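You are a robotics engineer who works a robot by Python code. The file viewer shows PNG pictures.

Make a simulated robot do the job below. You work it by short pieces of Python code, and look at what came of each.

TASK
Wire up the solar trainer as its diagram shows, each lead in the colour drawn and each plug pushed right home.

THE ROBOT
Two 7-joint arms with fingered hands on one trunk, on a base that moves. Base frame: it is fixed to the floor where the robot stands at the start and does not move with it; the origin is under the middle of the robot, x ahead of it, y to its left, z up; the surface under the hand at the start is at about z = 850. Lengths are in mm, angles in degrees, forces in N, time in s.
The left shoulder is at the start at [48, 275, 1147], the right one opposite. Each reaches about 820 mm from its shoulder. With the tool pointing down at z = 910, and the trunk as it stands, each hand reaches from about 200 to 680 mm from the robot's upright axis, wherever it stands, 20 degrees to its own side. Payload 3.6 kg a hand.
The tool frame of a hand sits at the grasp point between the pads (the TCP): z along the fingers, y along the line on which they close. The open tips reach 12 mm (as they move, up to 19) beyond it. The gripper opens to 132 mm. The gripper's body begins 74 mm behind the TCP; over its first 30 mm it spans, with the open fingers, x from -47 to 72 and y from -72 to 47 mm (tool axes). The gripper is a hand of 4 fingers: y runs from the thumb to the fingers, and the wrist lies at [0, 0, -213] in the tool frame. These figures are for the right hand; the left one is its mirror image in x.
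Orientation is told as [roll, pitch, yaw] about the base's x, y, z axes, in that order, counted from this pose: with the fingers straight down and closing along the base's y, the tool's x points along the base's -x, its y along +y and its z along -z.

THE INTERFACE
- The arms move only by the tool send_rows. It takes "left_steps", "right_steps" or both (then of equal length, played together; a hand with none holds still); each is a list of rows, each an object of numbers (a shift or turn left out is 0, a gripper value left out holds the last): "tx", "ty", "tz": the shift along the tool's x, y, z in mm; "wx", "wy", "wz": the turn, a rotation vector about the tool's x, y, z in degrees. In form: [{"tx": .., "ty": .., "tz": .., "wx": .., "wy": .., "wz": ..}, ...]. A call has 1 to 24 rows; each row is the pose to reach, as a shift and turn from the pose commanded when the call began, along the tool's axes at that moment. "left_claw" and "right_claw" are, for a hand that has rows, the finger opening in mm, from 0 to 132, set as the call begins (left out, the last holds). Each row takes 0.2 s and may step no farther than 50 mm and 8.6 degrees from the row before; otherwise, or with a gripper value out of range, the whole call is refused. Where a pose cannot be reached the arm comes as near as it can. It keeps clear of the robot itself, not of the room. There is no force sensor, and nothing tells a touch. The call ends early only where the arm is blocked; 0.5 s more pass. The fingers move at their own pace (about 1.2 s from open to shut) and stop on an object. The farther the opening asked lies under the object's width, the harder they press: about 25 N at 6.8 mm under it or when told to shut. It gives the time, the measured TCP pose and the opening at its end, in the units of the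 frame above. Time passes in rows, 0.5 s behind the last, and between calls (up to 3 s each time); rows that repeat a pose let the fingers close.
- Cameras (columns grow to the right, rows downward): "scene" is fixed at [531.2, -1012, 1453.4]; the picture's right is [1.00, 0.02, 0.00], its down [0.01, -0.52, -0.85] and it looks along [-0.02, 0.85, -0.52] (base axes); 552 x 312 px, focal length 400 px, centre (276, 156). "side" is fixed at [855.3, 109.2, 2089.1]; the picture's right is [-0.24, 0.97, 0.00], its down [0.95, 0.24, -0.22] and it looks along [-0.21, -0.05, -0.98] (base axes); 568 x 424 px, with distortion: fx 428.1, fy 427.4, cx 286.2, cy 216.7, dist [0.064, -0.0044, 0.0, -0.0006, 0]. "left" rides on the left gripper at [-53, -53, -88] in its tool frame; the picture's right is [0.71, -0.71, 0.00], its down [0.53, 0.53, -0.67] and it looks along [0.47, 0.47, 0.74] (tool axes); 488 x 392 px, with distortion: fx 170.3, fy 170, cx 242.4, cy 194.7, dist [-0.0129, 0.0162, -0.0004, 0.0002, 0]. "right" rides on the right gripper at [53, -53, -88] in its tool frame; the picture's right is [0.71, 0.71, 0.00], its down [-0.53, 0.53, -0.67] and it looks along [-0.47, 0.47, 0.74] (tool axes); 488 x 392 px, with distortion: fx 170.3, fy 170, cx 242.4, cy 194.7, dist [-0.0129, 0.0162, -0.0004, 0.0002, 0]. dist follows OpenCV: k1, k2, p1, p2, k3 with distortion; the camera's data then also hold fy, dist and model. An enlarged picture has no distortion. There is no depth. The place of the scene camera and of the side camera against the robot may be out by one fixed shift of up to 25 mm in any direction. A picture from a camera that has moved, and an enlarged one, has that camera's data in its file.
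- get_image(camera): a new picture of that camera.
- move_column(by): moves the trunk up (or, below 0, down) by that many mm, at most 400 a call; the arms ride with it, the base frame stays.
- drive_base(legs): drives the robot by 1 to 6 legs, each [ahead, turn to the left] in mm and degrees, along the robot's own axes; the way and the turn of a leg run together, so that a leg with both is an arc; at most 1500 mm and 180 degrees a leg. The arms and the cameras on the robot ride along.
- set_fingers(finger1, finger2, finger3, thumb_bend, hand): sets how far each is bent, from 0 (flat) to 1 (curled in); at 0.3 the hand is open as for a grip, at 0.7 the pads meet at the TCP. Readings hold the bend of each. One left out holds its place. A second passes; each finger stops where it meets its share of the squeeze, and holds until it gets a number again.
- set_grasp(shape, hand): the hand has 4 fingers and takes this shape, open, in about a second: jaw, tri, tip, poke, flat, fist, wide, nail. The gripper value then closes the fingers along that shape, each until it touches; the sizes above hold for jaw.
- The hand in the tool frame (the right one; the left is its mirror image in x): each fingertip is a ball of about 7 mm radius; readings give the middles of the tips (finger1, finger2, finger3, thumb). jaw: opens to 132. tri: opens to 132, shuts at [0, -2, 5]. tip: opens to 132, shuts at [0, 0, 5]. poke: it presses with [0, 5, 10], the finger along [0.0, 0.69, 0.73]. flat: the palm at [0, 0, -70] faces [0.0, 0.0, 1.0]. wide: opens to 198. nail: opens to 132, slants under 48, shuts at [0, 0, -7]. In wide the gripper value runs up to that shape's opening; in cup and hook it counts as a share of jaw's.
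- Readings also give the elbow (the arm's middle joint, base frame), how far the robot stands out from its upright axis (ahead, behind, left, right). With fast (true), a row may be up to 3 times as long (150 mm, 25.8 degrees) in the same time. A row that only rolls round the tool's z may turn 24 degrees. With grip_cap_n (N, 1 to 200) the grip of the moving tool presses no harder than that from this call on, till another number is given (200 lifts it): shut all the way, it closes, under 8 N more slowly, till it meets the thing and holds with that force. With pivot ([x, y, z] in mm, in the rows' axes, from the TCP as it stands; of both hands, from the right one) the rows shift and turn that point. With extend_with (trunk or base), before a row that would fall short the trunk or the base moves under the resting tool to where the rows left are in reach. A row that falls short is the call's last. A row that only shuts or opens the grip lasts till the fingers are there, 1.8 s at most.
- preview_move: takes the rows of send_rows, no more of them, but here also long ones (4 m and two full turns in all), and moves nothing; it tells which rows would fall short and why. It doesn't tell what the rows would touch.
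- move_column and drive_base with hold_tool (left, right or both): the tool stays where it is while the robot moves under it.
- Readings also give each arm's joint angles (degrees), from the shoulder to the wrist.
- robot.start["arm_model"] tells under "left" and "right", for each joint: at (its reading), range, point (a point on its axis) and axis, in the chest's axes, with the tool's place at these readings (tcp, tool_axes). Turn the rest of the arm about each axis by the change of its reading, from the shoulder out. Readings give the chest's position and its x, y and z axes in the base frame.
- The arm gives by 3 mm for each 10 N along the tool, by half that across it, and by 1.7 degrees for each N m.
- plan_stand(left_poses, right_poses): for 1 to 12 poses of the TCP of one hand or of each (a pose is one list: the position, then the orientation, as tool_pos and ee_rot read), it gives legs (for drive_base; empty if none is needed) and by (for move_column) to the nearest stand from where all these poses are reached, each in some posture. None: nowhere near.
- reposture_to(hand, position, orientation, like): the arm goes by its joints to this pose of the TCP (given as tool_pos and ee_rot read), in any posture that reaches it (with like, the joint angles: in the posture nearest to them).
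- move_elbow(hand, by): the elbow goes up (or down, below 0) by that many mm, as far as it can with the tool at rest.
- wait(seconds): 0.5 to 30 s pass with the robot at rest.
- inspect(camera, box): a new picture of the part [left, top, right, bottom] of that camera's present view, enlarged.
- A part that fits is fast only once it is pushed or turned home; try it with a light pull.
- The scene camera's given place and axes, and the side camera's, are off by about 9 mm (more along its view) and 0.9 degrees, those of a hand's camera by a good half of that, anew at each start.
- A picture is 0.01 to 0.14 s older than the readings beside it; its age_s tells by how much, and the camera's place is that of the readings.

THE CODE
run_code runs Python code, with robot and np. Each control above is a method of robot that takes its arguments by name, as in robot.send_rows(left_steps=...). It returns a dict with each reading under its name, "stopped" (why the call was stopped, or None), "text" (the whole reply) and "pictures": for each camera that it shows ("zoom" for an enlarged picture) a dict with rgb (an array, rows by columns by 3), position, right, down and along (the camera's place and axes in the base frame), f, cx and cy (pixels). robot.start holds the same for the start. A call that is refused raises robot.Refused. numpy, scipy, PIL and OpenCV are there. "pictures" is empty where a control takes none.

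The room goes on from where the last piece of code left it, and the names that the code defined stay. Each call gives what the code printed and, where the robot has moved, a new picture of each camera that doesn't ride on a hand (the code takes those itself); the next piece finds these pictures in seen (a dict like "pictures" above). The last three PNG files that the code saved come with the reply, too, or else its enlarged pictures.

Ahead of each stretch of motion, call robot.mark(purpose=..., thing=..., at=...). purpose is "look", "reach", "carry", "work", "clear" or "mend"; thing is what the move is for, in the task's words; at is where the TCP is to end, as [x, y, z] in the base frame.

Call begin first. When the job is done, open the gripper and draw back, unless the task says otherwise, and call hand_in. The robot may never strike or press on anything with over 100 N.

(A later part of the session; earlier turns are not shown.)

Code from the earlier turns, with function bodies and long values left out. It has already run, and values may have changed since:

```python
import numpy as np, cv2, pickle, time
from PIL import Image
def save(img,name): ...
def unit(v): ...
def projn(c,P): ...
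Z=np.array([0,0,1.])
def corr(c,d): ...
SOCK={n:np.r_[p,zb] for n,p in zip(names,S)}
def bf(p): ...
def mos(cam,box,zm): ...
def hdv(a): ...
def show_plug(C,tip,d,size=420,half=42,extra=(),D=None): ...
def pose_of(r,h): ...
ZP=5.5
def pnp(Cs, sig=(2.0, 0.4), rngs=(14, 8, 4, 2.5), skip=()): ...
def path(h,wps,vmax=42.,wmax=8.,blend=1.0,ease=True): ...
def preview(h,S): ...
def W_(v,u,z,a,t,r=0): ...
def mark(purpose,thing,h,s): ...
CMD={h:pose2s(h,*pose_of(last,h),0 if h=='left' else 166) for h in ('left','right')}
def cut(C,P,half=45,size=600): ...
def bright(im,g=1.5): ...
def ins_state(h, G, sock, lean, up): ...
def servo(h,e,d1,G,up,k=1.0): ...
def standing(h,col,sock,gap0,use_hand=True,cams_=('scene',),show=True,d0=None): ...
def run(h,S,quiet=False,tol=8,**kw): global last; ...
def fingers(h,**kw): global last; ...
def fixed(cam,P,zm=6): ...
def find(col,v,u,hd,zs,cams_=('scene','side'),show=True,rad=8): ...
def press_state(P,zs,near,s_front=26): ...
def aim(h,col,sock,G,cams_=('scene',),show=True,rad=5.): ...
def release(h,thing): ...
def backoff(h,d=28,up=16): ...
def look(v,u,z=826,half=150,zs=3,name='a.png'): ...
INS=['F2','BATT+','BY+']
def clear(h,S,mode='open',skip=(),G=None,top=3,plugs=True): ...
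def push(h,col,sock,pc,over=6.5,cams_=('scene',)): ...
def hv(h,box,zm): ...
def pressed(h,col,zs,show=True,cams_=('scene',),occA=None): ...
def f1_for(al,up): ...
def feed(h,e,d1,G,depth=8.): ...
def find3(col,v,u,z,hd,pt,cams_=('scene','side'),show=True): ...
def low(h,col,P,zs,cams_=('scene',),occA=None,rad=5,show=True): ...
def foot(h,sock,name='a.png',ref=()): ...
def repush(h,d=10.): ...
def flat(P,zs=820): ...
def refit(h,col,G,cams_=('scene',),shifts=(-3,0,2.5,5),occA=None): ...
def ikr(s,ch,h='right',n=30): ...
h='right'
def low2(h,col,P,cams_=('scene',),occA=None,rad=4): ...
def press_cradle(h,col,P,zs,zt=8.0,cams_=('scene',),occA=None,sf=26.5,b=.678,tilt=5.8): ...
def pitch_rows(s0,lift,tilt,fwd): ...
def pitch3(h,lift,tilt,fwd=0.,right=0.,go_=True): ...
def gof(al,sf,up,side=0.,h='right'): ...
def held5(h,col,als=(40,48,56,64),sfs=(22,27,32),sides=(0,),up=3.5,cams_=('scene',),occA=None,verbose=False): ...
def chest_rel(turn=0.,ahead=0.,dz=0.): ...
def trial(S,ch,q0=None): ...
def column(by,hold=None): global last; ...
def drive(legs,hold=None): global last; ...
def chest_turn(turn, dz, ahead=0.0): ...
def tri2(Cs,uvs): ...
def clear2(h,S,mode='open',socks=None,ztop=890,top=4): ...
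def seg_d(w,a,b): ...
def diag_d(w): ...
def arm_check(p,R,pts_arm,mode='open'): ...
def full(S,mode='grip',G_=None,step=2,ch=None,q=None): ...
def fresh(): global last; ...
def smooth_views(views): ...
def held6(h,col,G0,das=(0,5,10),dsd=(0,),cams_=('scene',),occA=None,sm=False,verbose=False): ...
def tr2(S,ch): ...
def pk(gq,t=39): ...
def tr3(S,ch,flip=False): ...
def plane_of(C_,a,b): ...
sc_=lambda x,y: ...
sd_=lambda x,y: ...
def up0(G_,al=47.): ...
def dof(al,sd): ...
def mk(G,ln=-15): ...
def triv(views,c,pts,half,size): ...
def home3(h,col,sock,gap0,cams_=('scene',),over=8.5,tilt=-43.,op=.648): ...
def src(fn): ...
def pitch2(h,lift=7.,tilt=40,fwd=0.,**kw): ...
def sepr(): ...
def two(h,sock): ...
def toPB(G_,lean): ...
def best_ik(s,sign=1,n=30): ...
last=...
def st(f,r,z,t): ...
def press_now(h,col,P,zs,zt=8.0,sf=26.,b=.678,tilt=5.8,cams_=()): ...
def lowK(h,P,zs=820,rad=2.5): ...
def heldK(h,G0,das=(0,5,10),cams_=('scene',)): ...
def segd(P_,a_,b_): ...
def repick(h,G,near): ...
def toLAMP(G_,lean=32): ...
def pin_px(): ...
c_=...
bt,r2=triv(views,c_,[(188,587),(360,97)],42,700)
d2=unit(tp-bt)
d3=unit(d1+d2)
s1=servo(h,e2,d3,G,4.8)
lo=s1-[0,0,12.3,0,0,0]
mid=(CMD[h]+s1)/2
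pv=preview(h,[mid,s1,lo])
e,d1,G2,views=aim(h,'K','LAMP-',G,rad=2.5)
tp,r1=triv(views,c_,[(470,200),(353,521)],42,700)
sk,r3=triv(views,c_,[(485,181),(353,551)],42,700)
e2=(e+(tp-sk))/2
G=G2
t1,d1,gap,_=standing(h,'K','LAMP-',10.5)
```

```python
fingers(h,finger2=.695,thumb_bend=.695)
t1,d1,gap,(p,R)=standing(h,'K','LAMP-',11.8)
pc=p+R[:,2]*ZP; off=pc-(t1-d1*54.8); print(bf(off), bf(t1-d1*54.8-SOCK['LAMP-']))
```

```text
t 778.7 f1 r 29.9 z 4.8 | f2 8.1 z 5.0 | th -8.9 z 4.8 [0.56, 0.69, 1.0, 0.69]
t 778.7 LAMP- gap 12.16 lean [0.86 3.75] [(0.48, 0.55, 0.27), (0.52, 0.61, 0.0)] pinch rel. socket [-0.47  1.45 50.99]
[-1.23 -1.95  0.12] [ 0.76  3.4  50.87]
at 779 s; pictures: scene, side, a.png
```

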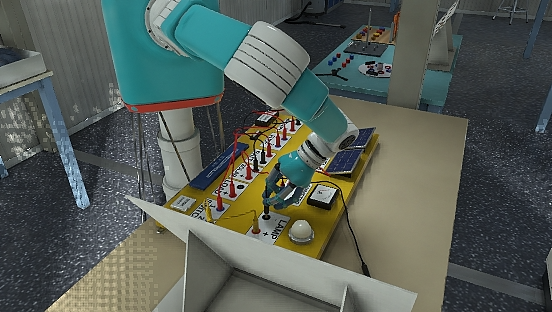

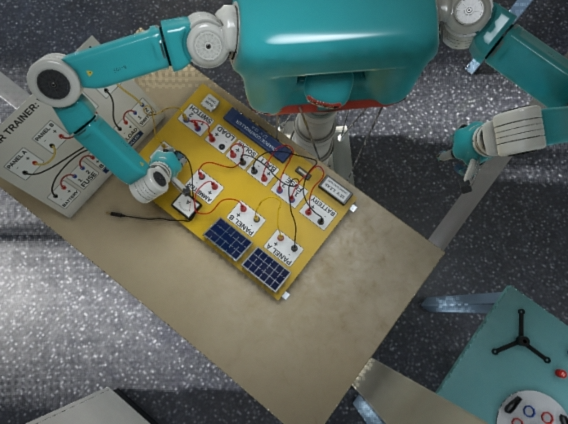

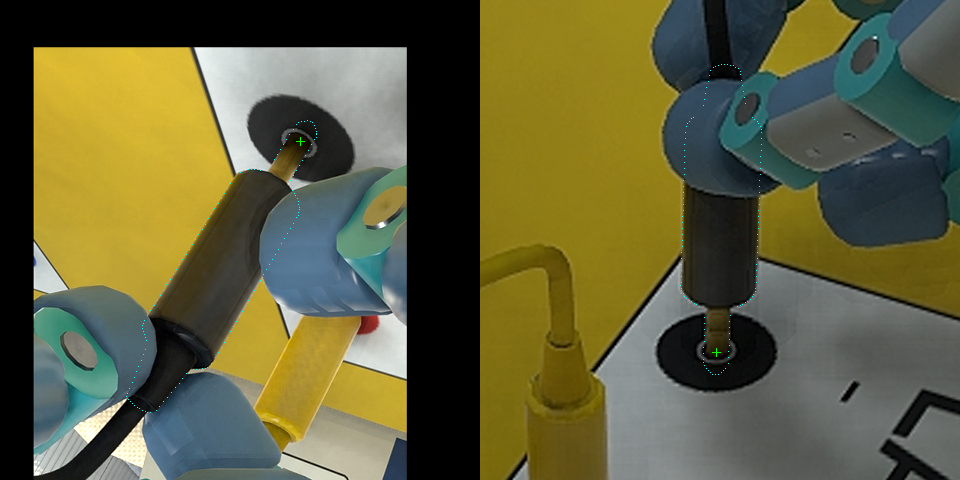

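```python
t1,d1,gap,_=push(h,'K','LAMP-',pc-off*.3,8.5)
if 'LAMP-' not in INS: INS.append('LAMP-')
foot(h,'LAMP-','b.png',ref=('LAMP+',))
```

```text
t 781.3 at [588.2 -65.4 887.8] [ 32.1 -41.9   0.1] err [-1.6 -0.6 -0.3] q [ 42  90 -84 115 -76  79 -53]
t 781.3 LAMP- gap 0.23 lean [0.62 1.48] [(0.0, 0.59, 0.43), (0.0, 0.25, 0.0)] pinch rel. socket [-0.86 -0.76 38.64]
at 782 s; pictures: scene, side, a.png, b.png
```

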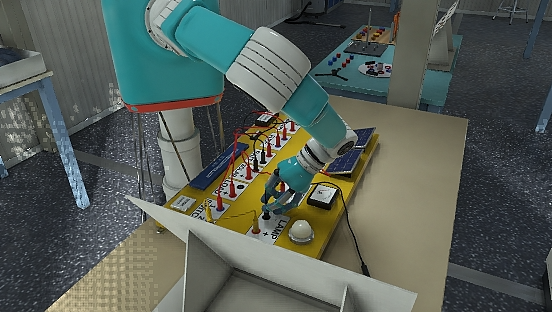

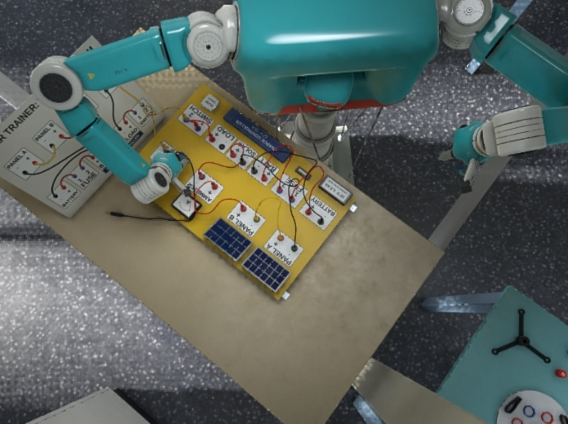

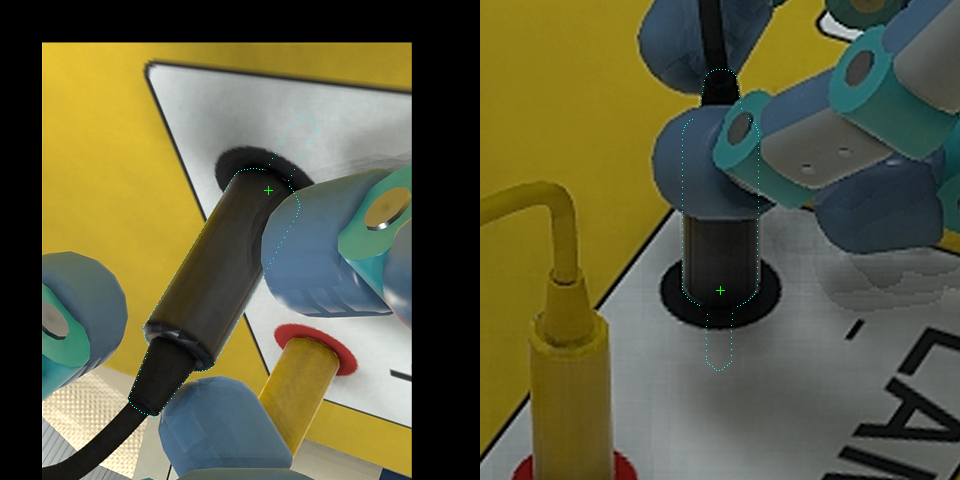

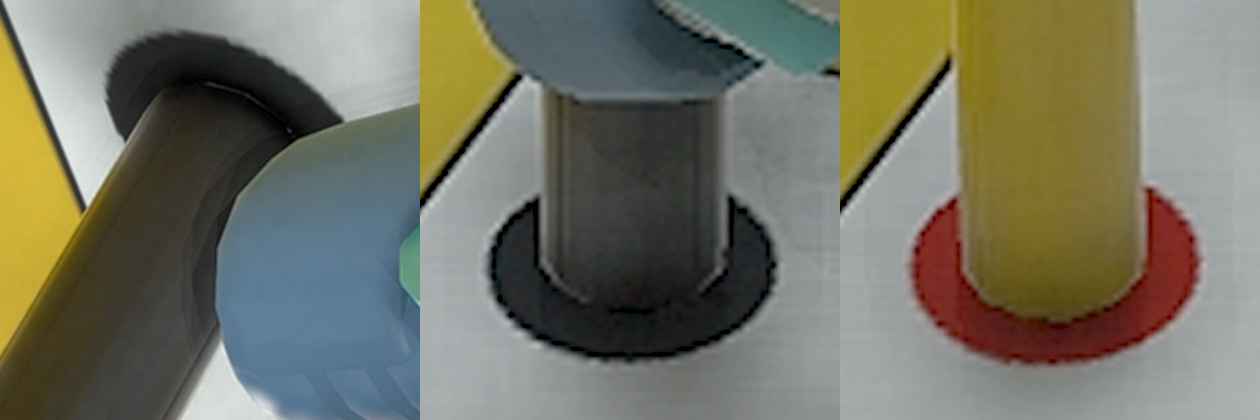

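```python
last=last; sepr()
sock='LAMP-'
C0=dict(robot.get_image(camera=h)['pictures'][h]); c=projn(C0,SOCK[sock]+Z*20)
B=hv(h,[c[0]-40,c[1]-45,c[0]+40,c[1]+45],6); Bw=hv(h,[70,20,420,230],2.8)
x,info,cov,E=pnp([B,Bw],sig=(1.2,.2)); B=corr(B,x); B['rgb']=bright(B['rgb'],2.2)
ims=[show_plug(B,SOCK[sock]+Z*(g_-16),-Z,size=600,half=30,extra=[SOCK[sock]]) for g_ in (0.,1.)]
save(np.hstack(ims),'a.png')
ims=[]
for s_ in (sock,'LAMP+','PA-','SOL-'):
    A=fixed('scene',SOCK[s_]+Z*20); xa,ia,_,_=pnp([A],sig=(.5,.01),rngs=(3,2.5)); A=corr(A,xa); ims.append(bright(cut(A,SOCK[s_]+Z*3,12,400),2.6))
save(np.hstack(ims),'b.png')
```

```text
t 781.3 sep 17.9 mid 0.0 [[29.9, 1.0, 4.8], [0.2, 9.0, 6.3], [0.5, -8.9, 4.8]]
at 782 s; pictures: a.png, b.png
```

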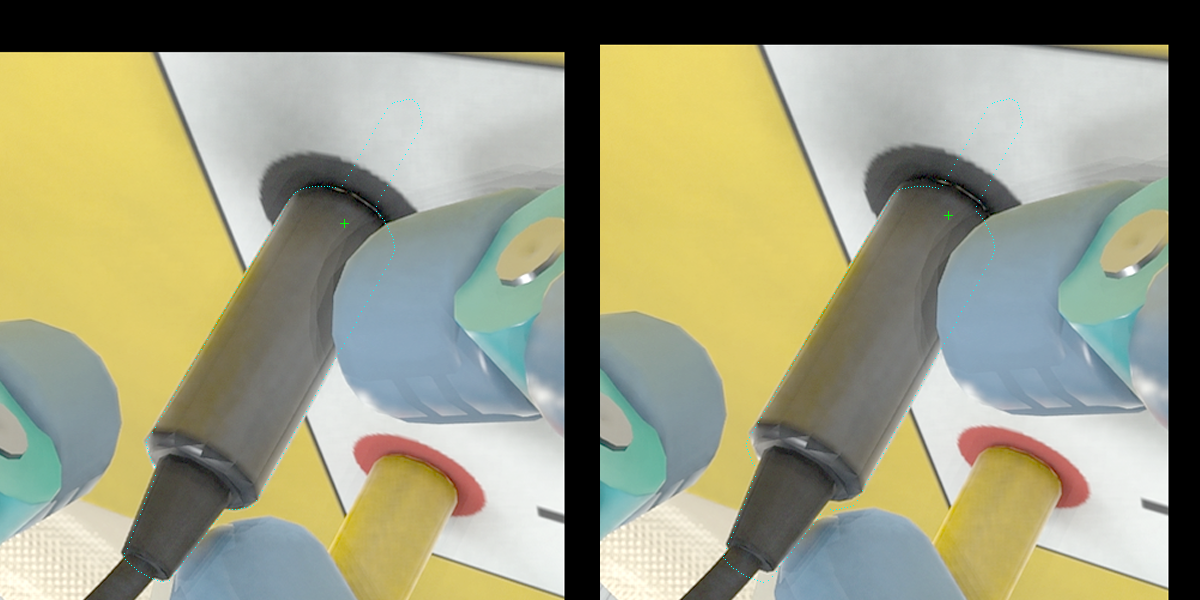

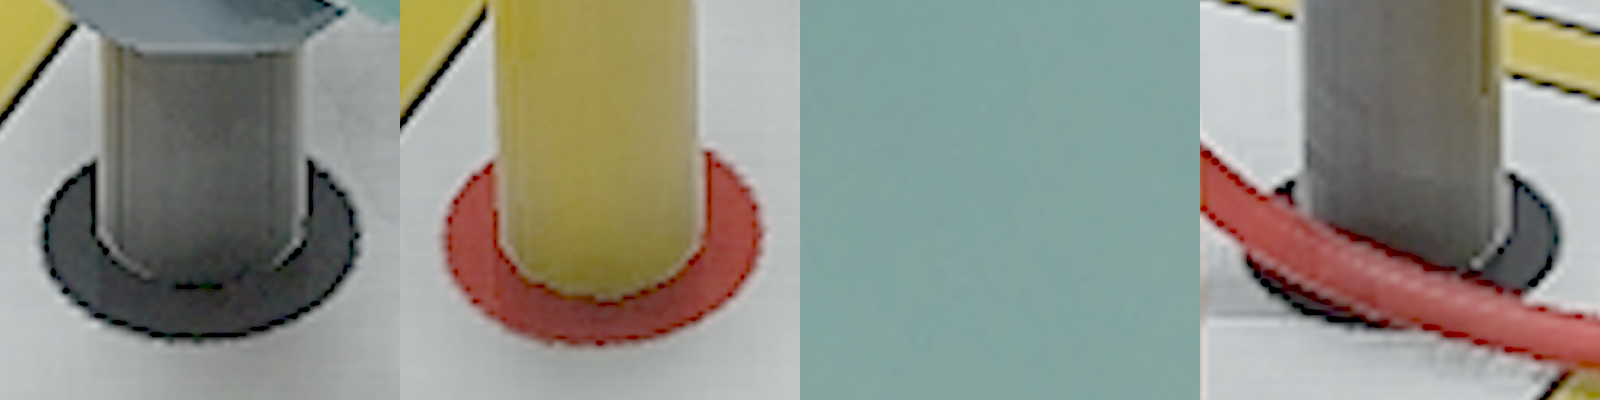

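```python
save(bright(mos('scene',[240,150,390,290],5)['rgb'],1.5),'a.png')
A2=mos('side',[95,120,225,240],6); 
C0=robot.get_image(camera=h)['pictures'][h]['rgb']
im=bright(A2['rgb'],1.3); C0=cv2.resize(C0,None,fx=im.shape[0]/392,fy=im.shape[0]/392)[:im.shape[0]]
save(np.hstack([im,C0]),'c.png')
Kb=find3('K',838,-132,826,-112,0,cams_=('side','side')) if False else find('K',838,-132,-112,820,cams_=('side',))
```

```text
found tip [ 835.14 -134.58  825.84] heading -97.7 pitch -0.3 mid z 826.0 [(0.0, 0.29, 0.0)]
at 782 s; pictures: a.png, c.png, b.png
```

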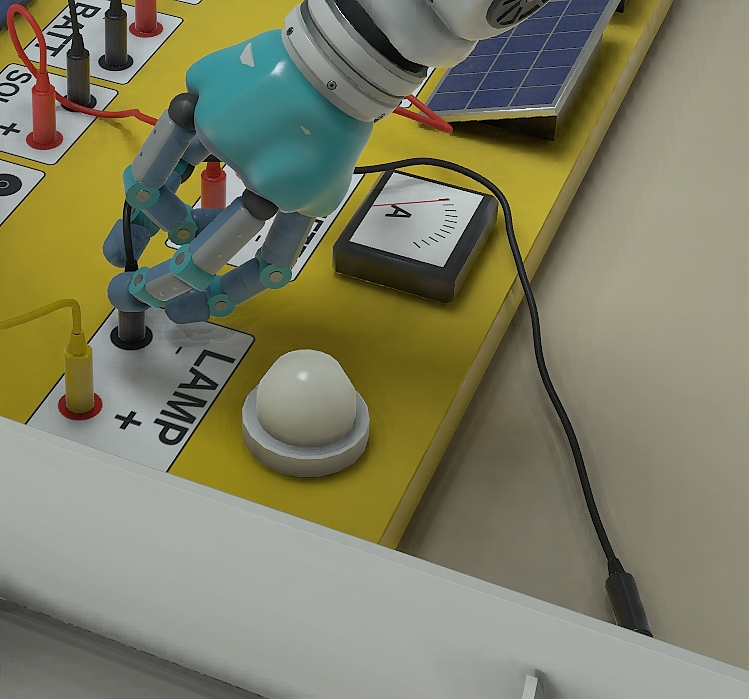

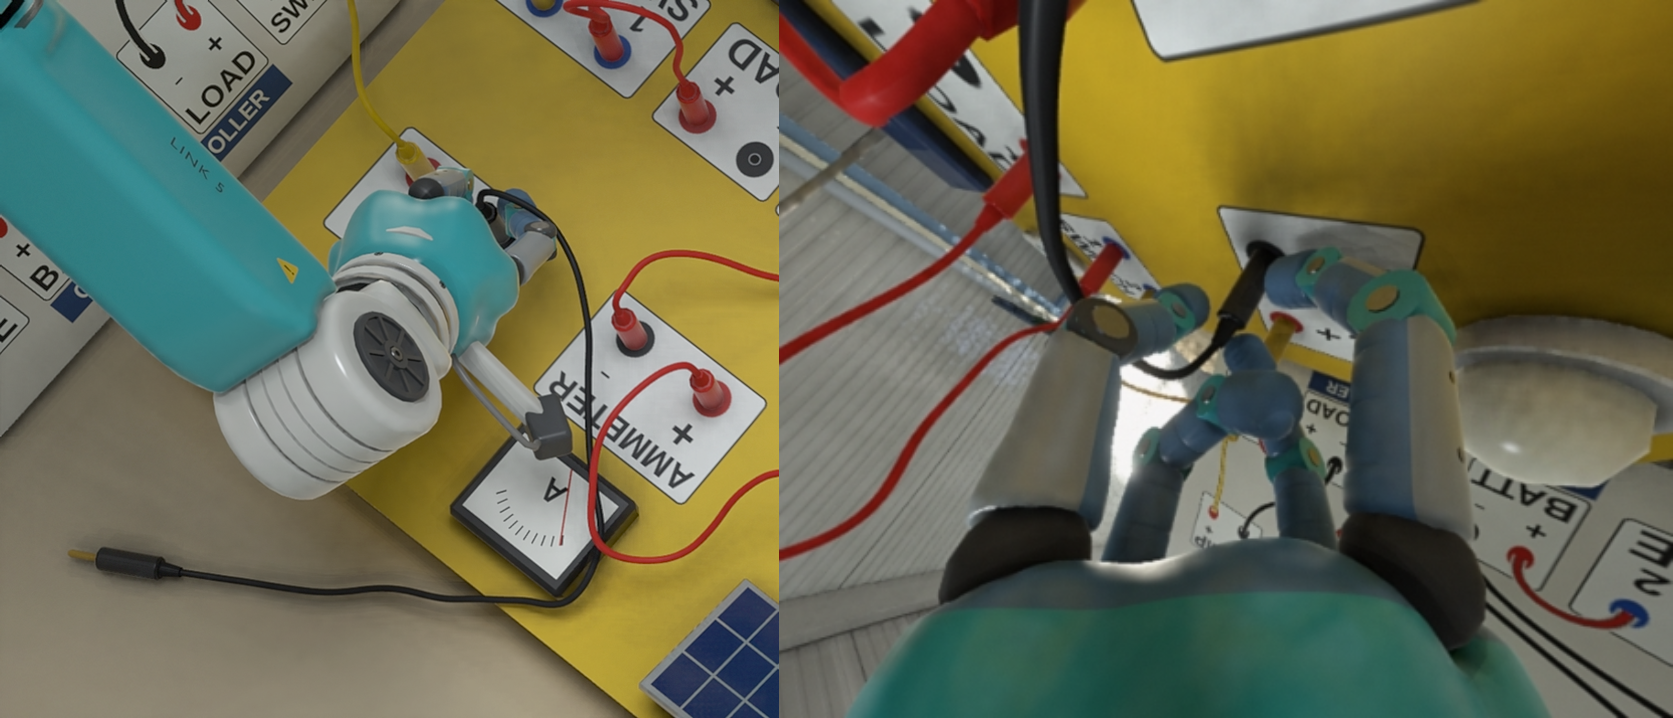

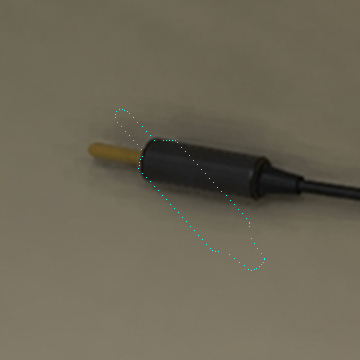

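```python
look(800,-40,826,130,4,'a.png')
Kb=find('K',848,-135,-57,820,cams_=('side',))
Gt=gof(46,27,3.3)
for lean in (-10,0,10,20,30,40,55):
    hs=ins_state(h,Gt,'LOAD-',lean,8); lo=hs-np.r_[0,0,16,0,0,0]
    so=best_ik(lo,1,12)
    print(lean,hs[3:].round(1),clear(h,[lo],'grip',top=3),clear2(h,[lo],'open',top=4),(round(so[0][0]),so[0][1].round().astype(int).tolist()) if so else None)
```

```text
found tip [ 847.12 -133.45  826.05] heading -61.8 pitch 0.3 mid z 825.9 [(0.96, 1.0, 0.78)]
-10 [-10. -44.   0.] [(-0.2, 'LOAD+', 0, 'c4'), (9.6, 'AM-', 0, 'cam'), (10.0, 'SOL+', 0, 'c10')] [(-4.1, 'LOAD+ cable', 'c4'), (-0.3, 'AM- cable', 'cam'), (0.4, 'LOAD+', 'c4'), (8.3, 'SOL+', 'c10')] (16, [-8, 82, -35, 128, -76, 65, -14])
0 [  0. -44.   0.] [(2.1, 'LOAD+', 0, 'c4'), (6.0, 'AM+', 0, 'cam'), (7.2, 'SOL+', 0, 'c10')] [(-7.2, 'AM+ cable', 'cam'), (0.0, 'LOAD+ cable', 'c4'), (1.6, 'LOAD+', 'c5'), (4.9, 'SOL+ cable', 'c10')] (17, [0, 80, -40, 127, -78, 73, -16])
10 [ 10. -44.   0.] [(4.8, 'SOL+', 0, 'c10'), (4.9, 'LOAD+', 0, 'c4'), (9.1, 'AM+', 0, 'cam')] [(-1.2, 'AM+ cable', 'cam'), (-0.0, 'SOL+ cable', 'c10'), (3.9, 'LOAD+', 'c5'), (4.3, 'SOL+', 'c10')] (3, [83, -20, 141, 127, 88, 87, -154])
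20 [ 20. -44.   0.] [(3.0, 'SOL+', 0, 'c10'), (8.5, 'LOAD+', 0, 'c4'), (12.3, 'board', 0, 'c1')] [(-5.6, 'SOL+ cable', 'c10'), (5.3, 'SOL+', 'c10'), (6.7, 'LOAD+', 'c5'), (9.0, 'LOAD+ cable', 'c5')] (0, [87, -23, 144, 126, 85, 80, -156])
30 [ 30. -44.   0.] [(3.5, 'SOL+', 0, 'c10'), (11.9, 'LOAD+', 0, 'c5'), (12.3, 'board', 0, 'c1')] [(-6.2, 'SOL+ cable', 'c10'), (7.6, 'SOL+', 'c10'), (9.3, 'LOAD+', 'c5'), (12.7, 'LOAD+ cable', 'c5')] (16, [36, 76, -77, 128, -81, 78, -25])
40 [ 40. -44.   0.] [(5.8, 'SOL+', 0, 'c10'), (12.3, 'board', 0, 'c1'), (14.6, 'LOAD+', 0, 'c5')] [(-2.5, 'SOL+ cable', 'c9'), (11.4, 'SOL+', 'c10'), (11.5, 'LOAD+', 'c5'), (15.3, 'LOAD+ cable', 'c5')] (16, [53, 72, -96, 128, -81, 74, -28])
55 [ 55. -44.   0.] [(8.9, 'BATT-', 0, 'cam'), (11.7, 'SOL+', 0, 'c1'), (12.3, 'board', 0, 'c1')] [(-1.5, 'BATT- cable', 'cam'), (6.6, 'SOL+ cable', 'c9'), (11.8, 'SOL+', 'c2'), (14.7, 'SOL- cable', 'cam')] (15, [57, 65, -99, 129, -86, 81, -30])
at 782 s; pictures: a.png, b.png
```

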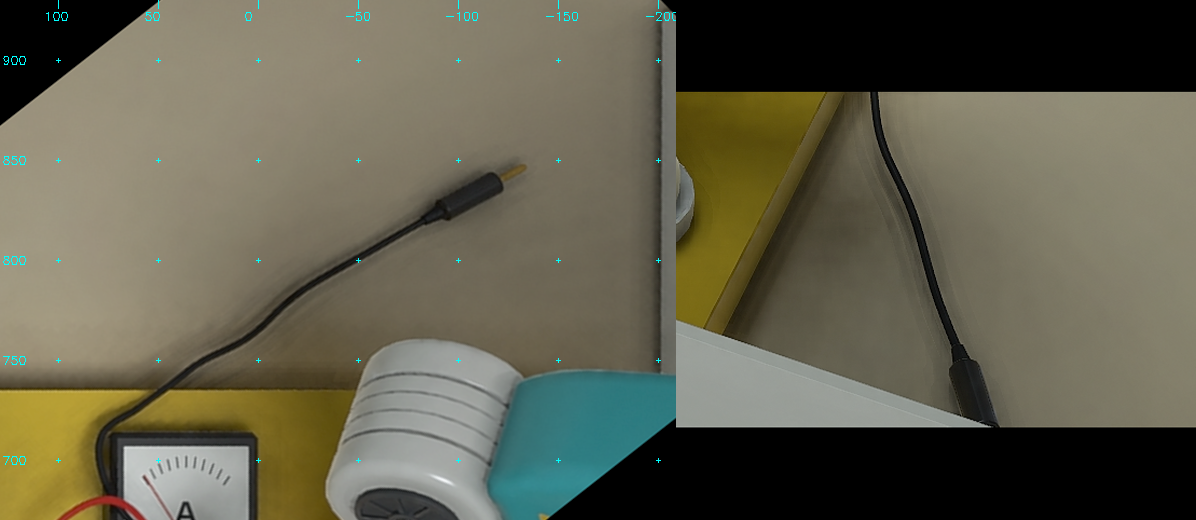

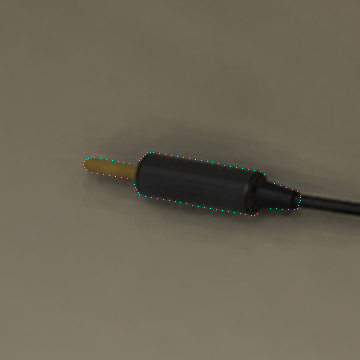

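```python
Pb=flat(Kb,820); g=press_state(Pb,820,-62); a=g.copy(); a[2]+=15
g2=g.copy(); g2[2]+=6; g2[4]=35; print(clear(h,[g,g2],'open',skip=('table',),top=3))
b0=backoff(h,26,22)
wps=[b0,W_(648,-40,958,22,-28),W_(740,-62,955,-20,-9),W_(816,-92,885,-57,3),a]
S=path(h,[CMD[h].copy()]+wps,vmax=40,blend=.7); o_=full(S,'open',None,step=2); pv=preview(h,S); print(len(S),pv,clear2(h,S[1:],'open')); assert 'every row' in pv
release(h,'black plug in lamp -')
mark('reach','black lead (lamp - to load -), second plug',h,g)
run(h,S)
P2,i0,q=lowK(h,Pb); save(i0,'a.png')
look(560,20,850,130,4,'b.png')
```

```text
[(38.8, 'board', 1, 'c3'), (52.3, 'lamp', 1, 'body-100'), (62.7, 'amm', 1, 'body-100')]
rows 16 max err 0.0 min margin 26
[602 -57 901] [ 32. -40.] [ 44  91 -83 115 -75  80 -53] 0.0 [ 99. 144.] [ 665 -195 1258]
[644 -42 950] [ 23. -29.] [ 48 101 -78 118 -71  77 -50] 0.0 [136. 179.] [ 643 -217 1304]
[676 -47 957] [  9. -22.] [ 46 106 -77 116 -68  69 -45] 0.0 [161. 176.] [ 626 -231 1324]
[706 -54 956] [ -4. -16.] [ 45 110 -77 114 -68  62 -37] 0.0 [186. 168.] [ 615 -239 1335]
[736 -61 954] [-18. -10.] [ 43 111 -77 112 -70  56 -25] 0.0 [212. 162.] [ 610 -242 1340]
[766 -72 931] [-33.  -5.] [ 41 109 -77 108 -75  51 -10] 0.0 [234. 141.] [ 618 -238 1329]
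[796 -84 904] [-47.  -0.] [ 39 104 -78 103 -81  49   6] 0.0 [257. 112.] [ 631 -231 1309]
[823 -95 858] [-60.   4.] [ 37  96 -79  94 -88  48  21] 0.0 [248.  77.] [ 649 -216 1271]
[827 -96 844] [-62.   5.] [ 37  94 -79  91 -89  48  23] 0.0 [244.  68.] [ 654 -211 1260]
min loop/diag [99. 68.] [(16.7, 'table', 14, 'c5'), (36.5, 'lamp', 0, 'c2'), (40.0, 'amm', 0, 'c2')]
16 every row is in reach [(35.0, 'LAMP- cable', 'c11'), (45.9, 'AM- cable', 'c10'), (49.3, 'LAMP-', 'c11'), (60.6, 'LAMP+ cable', 'c5')]
t 782.5 f1 r 39.1 z 4.6 | f2 15.3 z 5.9 | th -15.6 z 5.1 [0.51, 0.64, 1.0, 0.64]
t 786.2 at [825.9 -95.3 844.2] [-61.9   5.1  -0.3] err [-1.4  1.1  0.5] q [ 43  94 -86  92 -87  46  22]
low [(0.65, 0.26, 0.44)] moved [-1.4  2.5 -0.1] t 786.2 al 5.0 side 0.3 sf 24.7 up -18.5 y 0.1 sep 32.8 r1 39.1
at 786 s; pictures: scene, side, a.png, b.png
```

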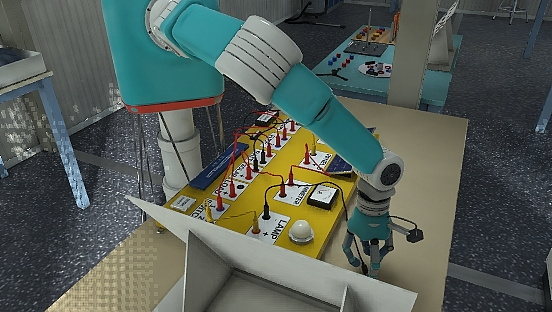

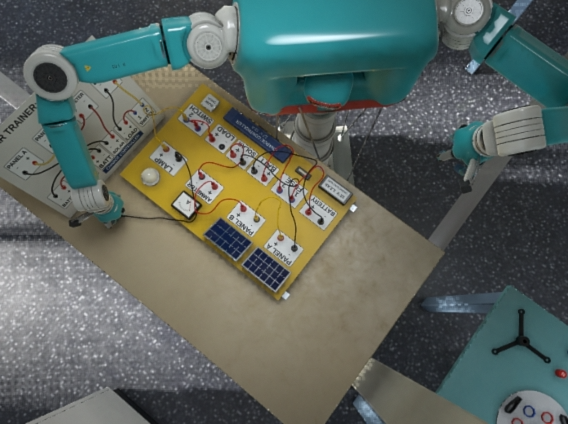

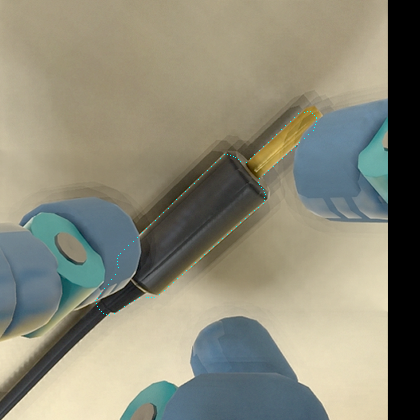

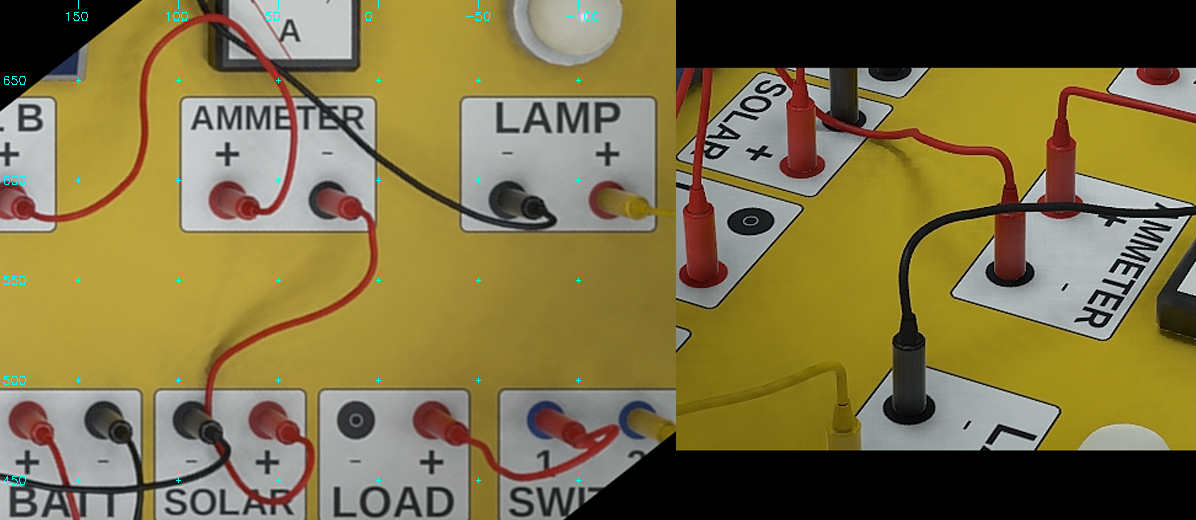

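```python
Pb=flat((P2[0]+P2[1]*1.3,P2[1]),820)
G,o=press_cradle(h,'K',Pb,820,zt=7.9,cams_=(),sf=26.,b=.685); sepr(); i0=np.array(Image.open('a.png'))
if o['al']>15 and o['sep']<23:
    fingers(h,finger2=.6755,thumb_bend=.6755); sp=sepr()
    G,o=pressed(h,'K',820,cams_=()); print(up0(G,o['al']))
save(bright(np.hstack([i0,np.array(Image.open('a.png'))]),1.5),'a.png')
```

```text
t 787.3 at [828.4 -97.  828.9] [-62.2   5.5   0.2] err [ 0.3 -0.9  1.4] q [ 42  92 -87  90 -89  44  24]
t 788.6 f1 r 38.6 z 4.7 | f2 7.7 z 4.7 | th -10.7 z 4.7 [0.51, 0.69, 1.0, 0.67]
pressed(14) [(0.36, 0.78, 0.33)] t 788.6 al 23.3 side -5.2 sf 26.4 up 4.7 y 2.7 sep 18.4 r1 38.6
t 788.6 sep 18.4 mid -1.5 [[38.6, 0.3, 4.7], [-0.8, 7.7, 4.7], [0.5, -10.7, 4.7]]
t 790.2 f1 r 38.1 z 5.2 | f2 12.4 z 5.2 | th -12.3 z 5.8 [0.51, 0.67, 1.0, 0.67]
t 790.2 sep 24.7 mid 0.0 [[38.1, 0.3, 5.2], [-0.4, 12.4, 5.2], [-0.4, -12.3, 5.8]]
pressed(14) [(0.6, 0.77, 0.84)] t 790.2 al 19.2 side -7.1 sf 25.9 up 2.8 y 0.6 sep 24.7 r1 38.1
3.58
at 790 s; pictures: scene, side, a.png
```

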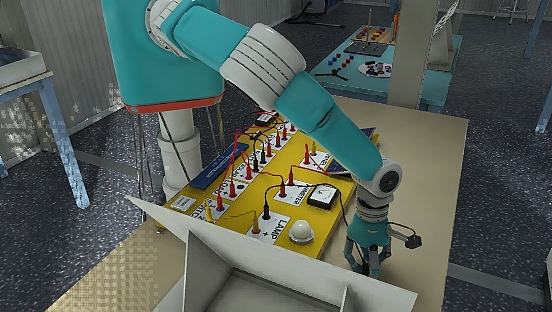

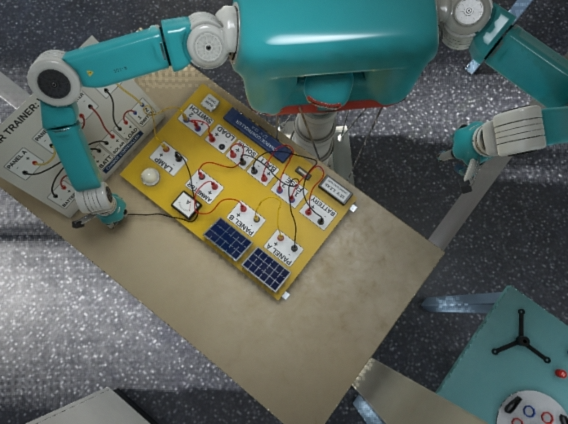

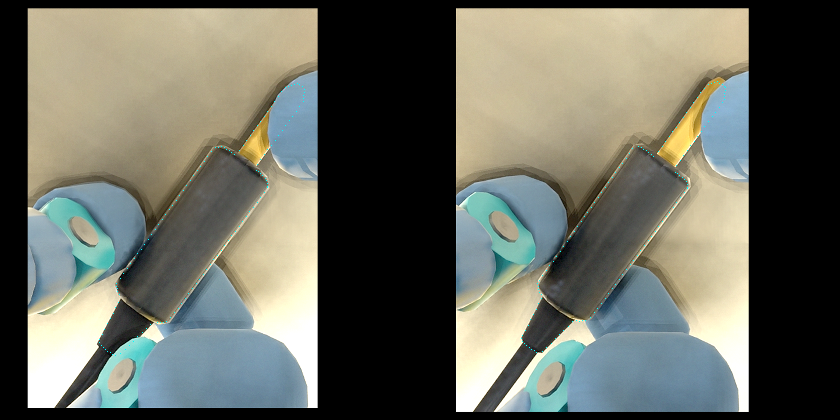

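```python
fingers(h,finger2=.684,thumb_bend=.684); sp=sepr()
G,o=pressed(h,'K',820,cams_=()); print(up0(G,o['al'])); i0=np.array(Image.open('a.png'))
save(bright(i0,1.5),'a.png')
```

```text
t 791.5 f1 r 38.1 z 5.2 | f2 9.8 z 4.9 | th -9.9 z 5.5 [0.51, 0.68, 1.0, 0.68]
t 791.5 sep 19.7 mid -0.0 [[38.1, 0.3, 5.2], [0.1, 9.8, 4.9], [-0.8, -9.9, 5.5]]
pressed(14) [(0.32, 0.76, 0.35)] t 791.5 al 23.2 side -3.1 sf 25.0 up 5.1 y 1.2 sep 19.7 r1 38.1
7.13
at 792 s; pictures: scene, side, a.png
```

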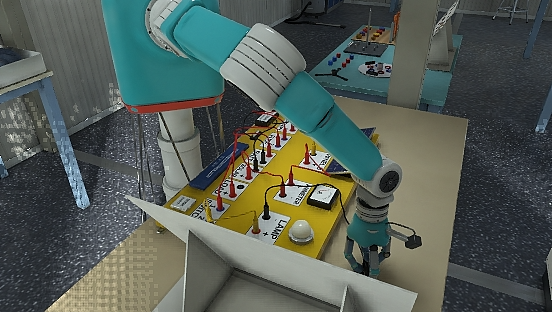

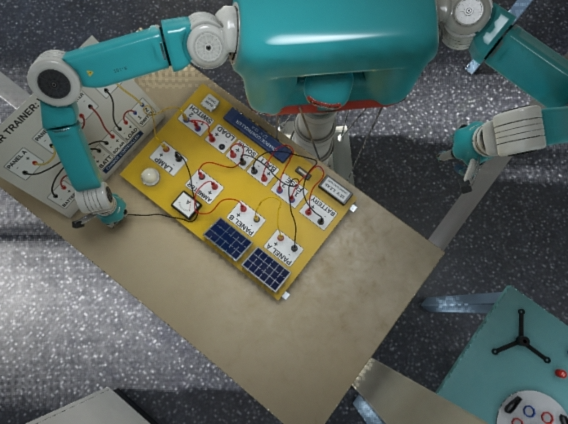

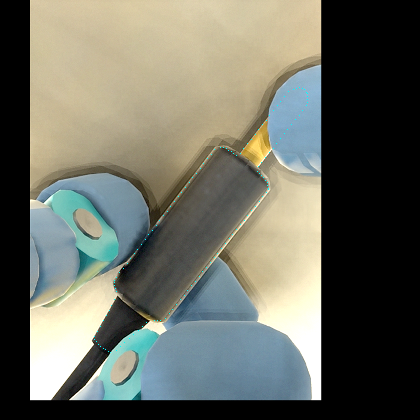

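```python
fingers(h,finger2=.677,thumb_bend=.677); sp=sepr()
G,o=pressed(h,'K',820,cams_=()); print(up0(G,o['al']))
save(bright(np.array(Image.open('a.png')),1.5),'a.png')
```

```text
t 792.8 f1 r 38.1 z 5.2 | f2 11.9 z 5.1 | th -12.0 z 5.5 [0.51, 0.67, 1.0, 0.67]
t 792.8 sep 23.9 mid -0.0 [[38.1, 0.3, 5.2], [0.5, 11.9, 5.1], [0.0, -12.0, 5.5]]
pressed(14) [(0.57, 0.81, 0.76)] t 792.8 al 21.7 side -6.1 sf 25.2 up 3.9 y 0.9 sep 23.9 r1 38.1
5.56
at 793 s; pictures: scene, side, a.png
```

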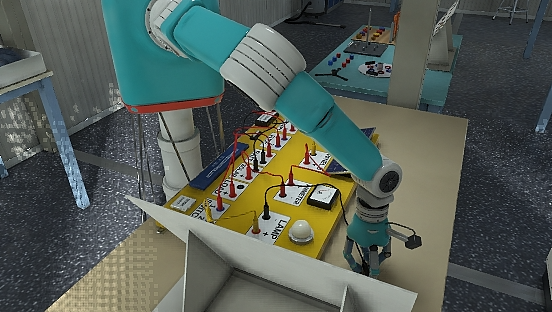

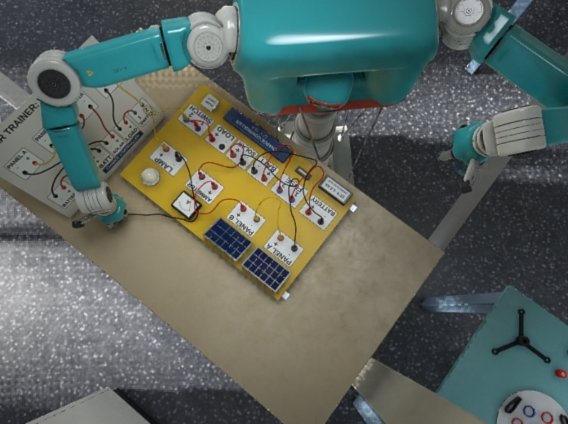

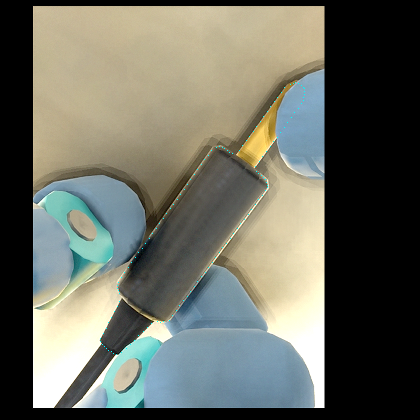

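```python
s0=CMD[h].copy(); D=np.r_[Z*5.5,5.,33-s0[4],0]
kz=[.3,.58,.78,.9,.97,1.]; kt=[.12,.30,.5,.7,.88,1.]; kh=[0,.1,.35,.6,.85,1.]
S=[s0+np.r_[D[:3]*a_,D[3]*c2,D[4:]*b_] for a_,b_,c2 in zip(kz,kt,kh)]
assert 'every row' in preview(h,S)
run(h,S); sepr()
G,o=held6(h,'K',gof(34,25.5,3.5),das=(-8,0,8),cams_=()); print(up0(G,o['al']))
i0=np.array(Image.open('a.png')); p,R=pose_of(last,h); t_,d_=p+R@G[0],R@G[1]
save(bright(np.hstack([i0]+[show_plug(fixed(c,t_-d_*26),t_,d_,size=420,half=38) for c in ('scene',)]),1.5),'a.png')
```

```text
t 794.4 at [828.  -95.8 832.4] [-57.1  33.    0.1] err [-0.1  0.3 -0.6] q [  46   85  -91  100 -126   68   55]
t 794.4 sep 23.9 mid -0.0 [[38.1, 0.3, 5.2], [0.5, 11.9, 5.1], [0.0, -12.0, 5.5]]
held6 [(0.99, 0.82, 0.56)] t 794.4 al 42.9 side -4.0 sf 25.6 up 2.0 y 1.3 sep 23.9 r1 38.1
4.32
at 794 s; pictures: scene, side, a.png
```

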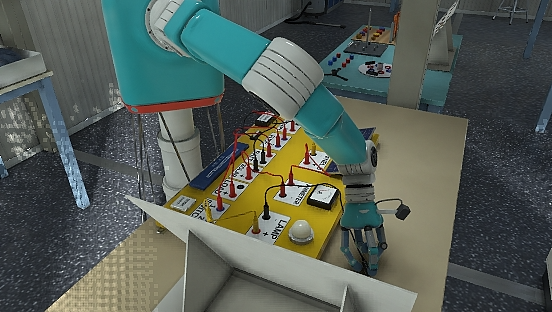

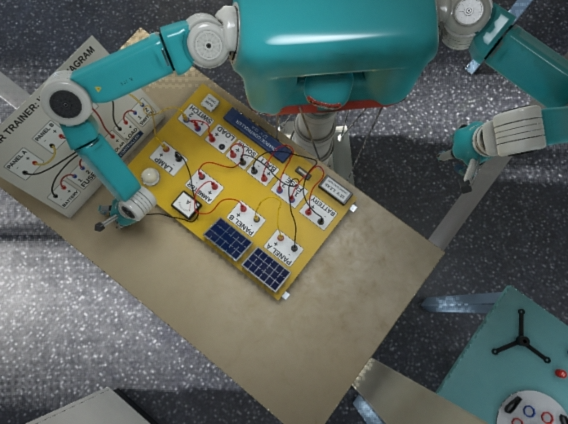

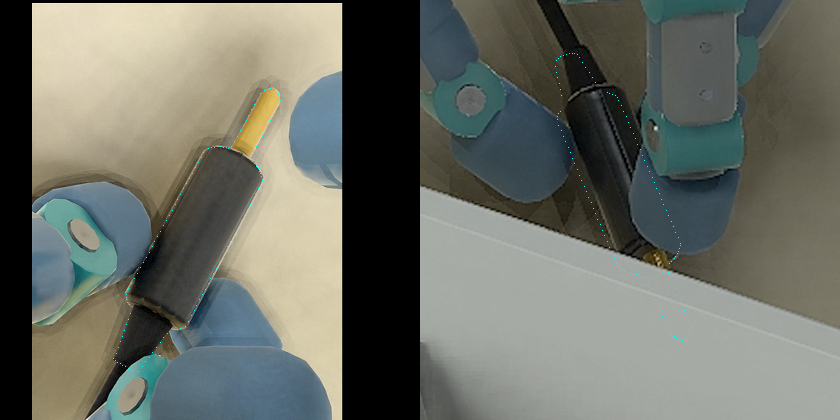

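```python
fingers(h,finger1=.607); sepr()
G,o=held6(h,'K',G,das=(0,4,8),cams_=()); print(up0(G,o['al']))
i0=np.array(Image.open('a.png')); p,R=pose_of(last,h); t_,d_=p+R@G[0],R@G[1]
save(bright(np.hstack([i0]+[show_plug(fixed(c,t_-d_*26),t_,d_,size=420,half=38) for c in ('scene',)]),1.5),'a.png')
def toLOAD(G_,lean=42):
    hs=ins_state(h,G_,'LOAD-',lean,8); a=hs.copy(); a[2]+=20; a[:3]+=hdv(lean)*4
    return [W_(822,-88,880,-54,28),W_(775,-62,965,-32,8),W_(680,-28,1005,0,-16),W_(585,0,1000,26,-32),W_(518,18,962,38,-39),a,hs],hs
Gt=gof(49,25.5,4)
for lean in (36,42,47):
    for roll in (0,7):
        hs=ins_state(h,Gt,'LOAD-',lean,8); hs[5]+=roll; lo=hs-np.r_[0,0,16,0,0,0]; print(lean,roll,clear(h,[lo],'grip',top=3),clear2(h,[lo],'open',top=3))
wps,hs=toLOAD(Gt)
S=path(h,[CMD[h].copy()]+wps,vmax=36,blend=.7); o_=full(S,'grip',Gt,step=2); print(len(S),preview(h,S[:23]+[hs-[0,0,16,0,0,0]]),clear2(h,S,'grip'))
```

```text
t 795.2 f1 r 24.3 z 5.1 | f2 11.9 z 5.1 | th -12.0 z 5.5 [0.6, 0.67, 1.0, 0.67]
t 795.2 sep 23.9 mid -0.0 [[24.3, 0.0, 5.1], [0.5, 11.9, 5.1], [0.0, -12.0, 5.5]]
held6 [(0.67, 0.61, 0.56)] t 795.2 al 43.6 side -3.6 sf 25.7 up 1.9 y 1.3 sep 23.9 r1 24.3
4.22
36 0 [(5.3, 'SOL+', 0, 'c10'), (12.1, 'board', 0, 'c2'), (12.8, 'LOAD+', 0, 'c5')] [(-4.1, 'SOL+ cable', 'c9'), (9.9, 'LOAD+', 'c5'), (10.2, 'SOL+', 'c10')]
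36 7 [(8.7, 'SOL+', 0, 'c10'), (12.2, 'board', 0, 'c2'), (12.5, 'LOAD+', 0, 'c5')] [(-4.3, 'SOL+ cable', 'c9'), (9.6, 'LOAD+', 'c5'), (13.0, 'SOL+', 'c10')]
42 0 [(7.4, 'SOL+', 0, 'c10'), (12.1, 'board', 0, 'c2'), (14.3, 'LOAD+', 0, 'c5')] [(-1.0, 'SOL+ cable', 'c9'), (11.2, 'LOAD+', 'c5'), (12.8, 'SOL+', 'c10')]
42 7 [(10.3, 'SOL+', 0, 'c10'), (12.2, 'board', 0, 'c2'), (14.1, 'LOAD+', 0, 'c5')] [(-1.1, 'SOL+ cable', 'c9'), (11.2, 'LOAD+', 'c5'), (15.2, 'LOAD+ cable', 'c5')]
47 0 [(9.6, 'SOL+', 0, 'c10'), (12.1, 'board', 0, 'c2'), (15.1, 'LOAD+', 0, 'c5')] [(2.4, 'SOL+ cable', 'c9'), (12.3, 'LOAD+', 'c5'), (13.5, 'BATT- cable', 'cam')]
47 7 [(12.0, 'SOL+', 0, 'c10'), (12.2, 'board', 0, 'c2'), (15.1, 'LOAD+', 0, 'c5')] [(1.3, 'SOL+ cable', 'c9'), (12.3, 'LOAD+', 'c5'), (13.7, 'SOL+', 'c2')]
rows 20 max err 0.0 min margin 9
[826 -93 850] [-56.  31.] [  47   87  -90  103 -125   67   53] 0.0 [204.  95.] [ 672 -179 1245]
[807 -80 907] [-47.  22.] [  49  100  -86  113 -116   61   38] 0.0 [219. 133.] [ 645 -214 1297]
[783 -66 950] [-36.  11.] [  51  109  -83  118 -100   56   16] 0.0 [227. 165.] [ 616 -236 1333]
[751 -53 975] [-24.   2.] [ 51 114 -80 120 -85  56  -5] 0.0 [214. 186.] [ 598 -245 1350]
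[714 -40 991] [-12.  -7.] [ 52 115 -79 121 -74  61 -22] 0.0 [189. 203.] [ 594 -247 1354]
[ 677  -27 1003] [  1. -16.] [ 53 113 -76 123 -67  69 -33] 0.0 [159. 220.] [ 602 -242 1350]
[ 630  -13 1002] [ 14. -24.] [ 53 108 -75 126 -66  76 -37] 0.0 [121. 212.] [ 621 -230 1334]
[579   1 995] [ 27. -32.] [ 54  99 -75 131 -67  82 -36] 0.0 [ 80. 201.] [ 650 -205 1305]
[521  15 962] [ 37. -38.] [ 53  86 -79 135 -73  83 -29] 0.0 [ 42. 195.] [ 682 -160 1254]
[481  10 912] [ 42. -41.] [ 49  76 -86 135 -83  80 -25] 0.0 [ 19. 192.] [ 691 -132 1207]
[477   8 899] [ 42. -41.] [ 48  74 -87 134 -85  79 -25] 0.0 [ 16. 191.] [ 691 -129 1198]
min loop/diag [16. 95.] [(8.0, 'board', 18, 'pin'), (16.2, 'LOAD+', 18, 'c5'), (18.6, 'SOL+', 18, 'c10')]
20 every row is in reach [(5.7, 'SOL+ cable', 'c9'), (18.3, 'LOAD+ cable', 'c5'), (19.5, 'SOL+', 'c1'), (19.6, 'LOAD+', 'c5')]
at 795 s; pictures: scene, side, a.png
```

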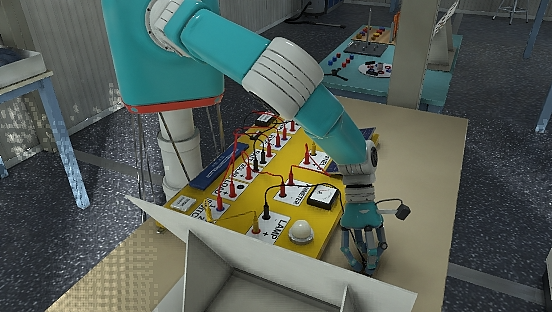

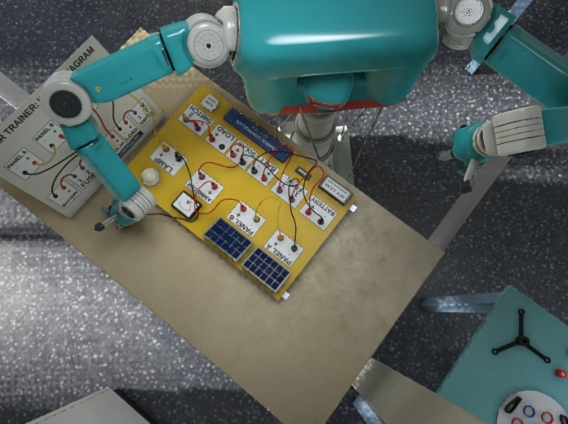

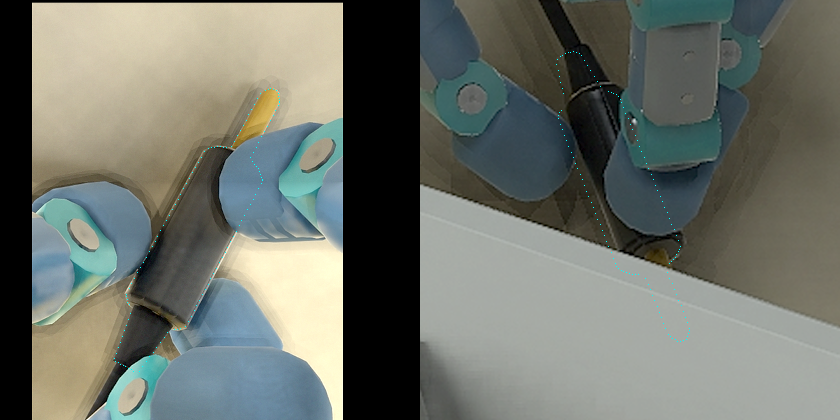

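```python
fingers(h,finger1=.617); sepr()
G,o=held6(h,'K',G,das=(0,4,8),cams_=()); print(up0(G,o['al'])); i0=np.array(Image.open('a.png'))
assert up0(G,o['al'])>0
fingers(h,finger2=.681,thumb_bend=.681); sepr()
G,o=held6(h,'K',G,das=(0,),cams_=()); print(up0(G,o['al']))
save(bright(np.hstack([i0,np.array(Image.open('a.png'))]),1.5),'a.png')
```

```text
t 796.1 f1 r 22.5 z 4.6 | f2 11.9 z 5.1 | th -12.0 z 5.5 [0.61, 0.67, 1.0, 0.67]
t 796.1 sep 23.9 mid -0.0 [[22.5, 0.5, 4.6], [0.5, 11.9, 5.1], [0.0, -12.0, 5.5]]
held6 [(0.87, 0.61, 0.51)] t 796.1 al 45.1 side -3.6 sf 25.7 up 0.9 y 1.3 sep 23.9 r1 22.5
3.39
t 797.3 f1 r 22.5 z 4.6 | f2 11.1 z 6.0 | th -9.0 z 5.0 [0.61, 0.67, 1.0, 0.68]
t 797.3 sep 20.1 mid 1.0 [[22.5, 0.5, 4.6], [0.2, 11.1, 6.0], [-0.3, -9.0, 5.0]]
held6 [(0.93, 0.43, 0.48)] t 797.3 al 46.1 side -9.0 sf 25.9 up 1.7 y 1.6 sep 20.1 r1 22.5
6.12
at 797 s; pictures: scene, side, a.png
```

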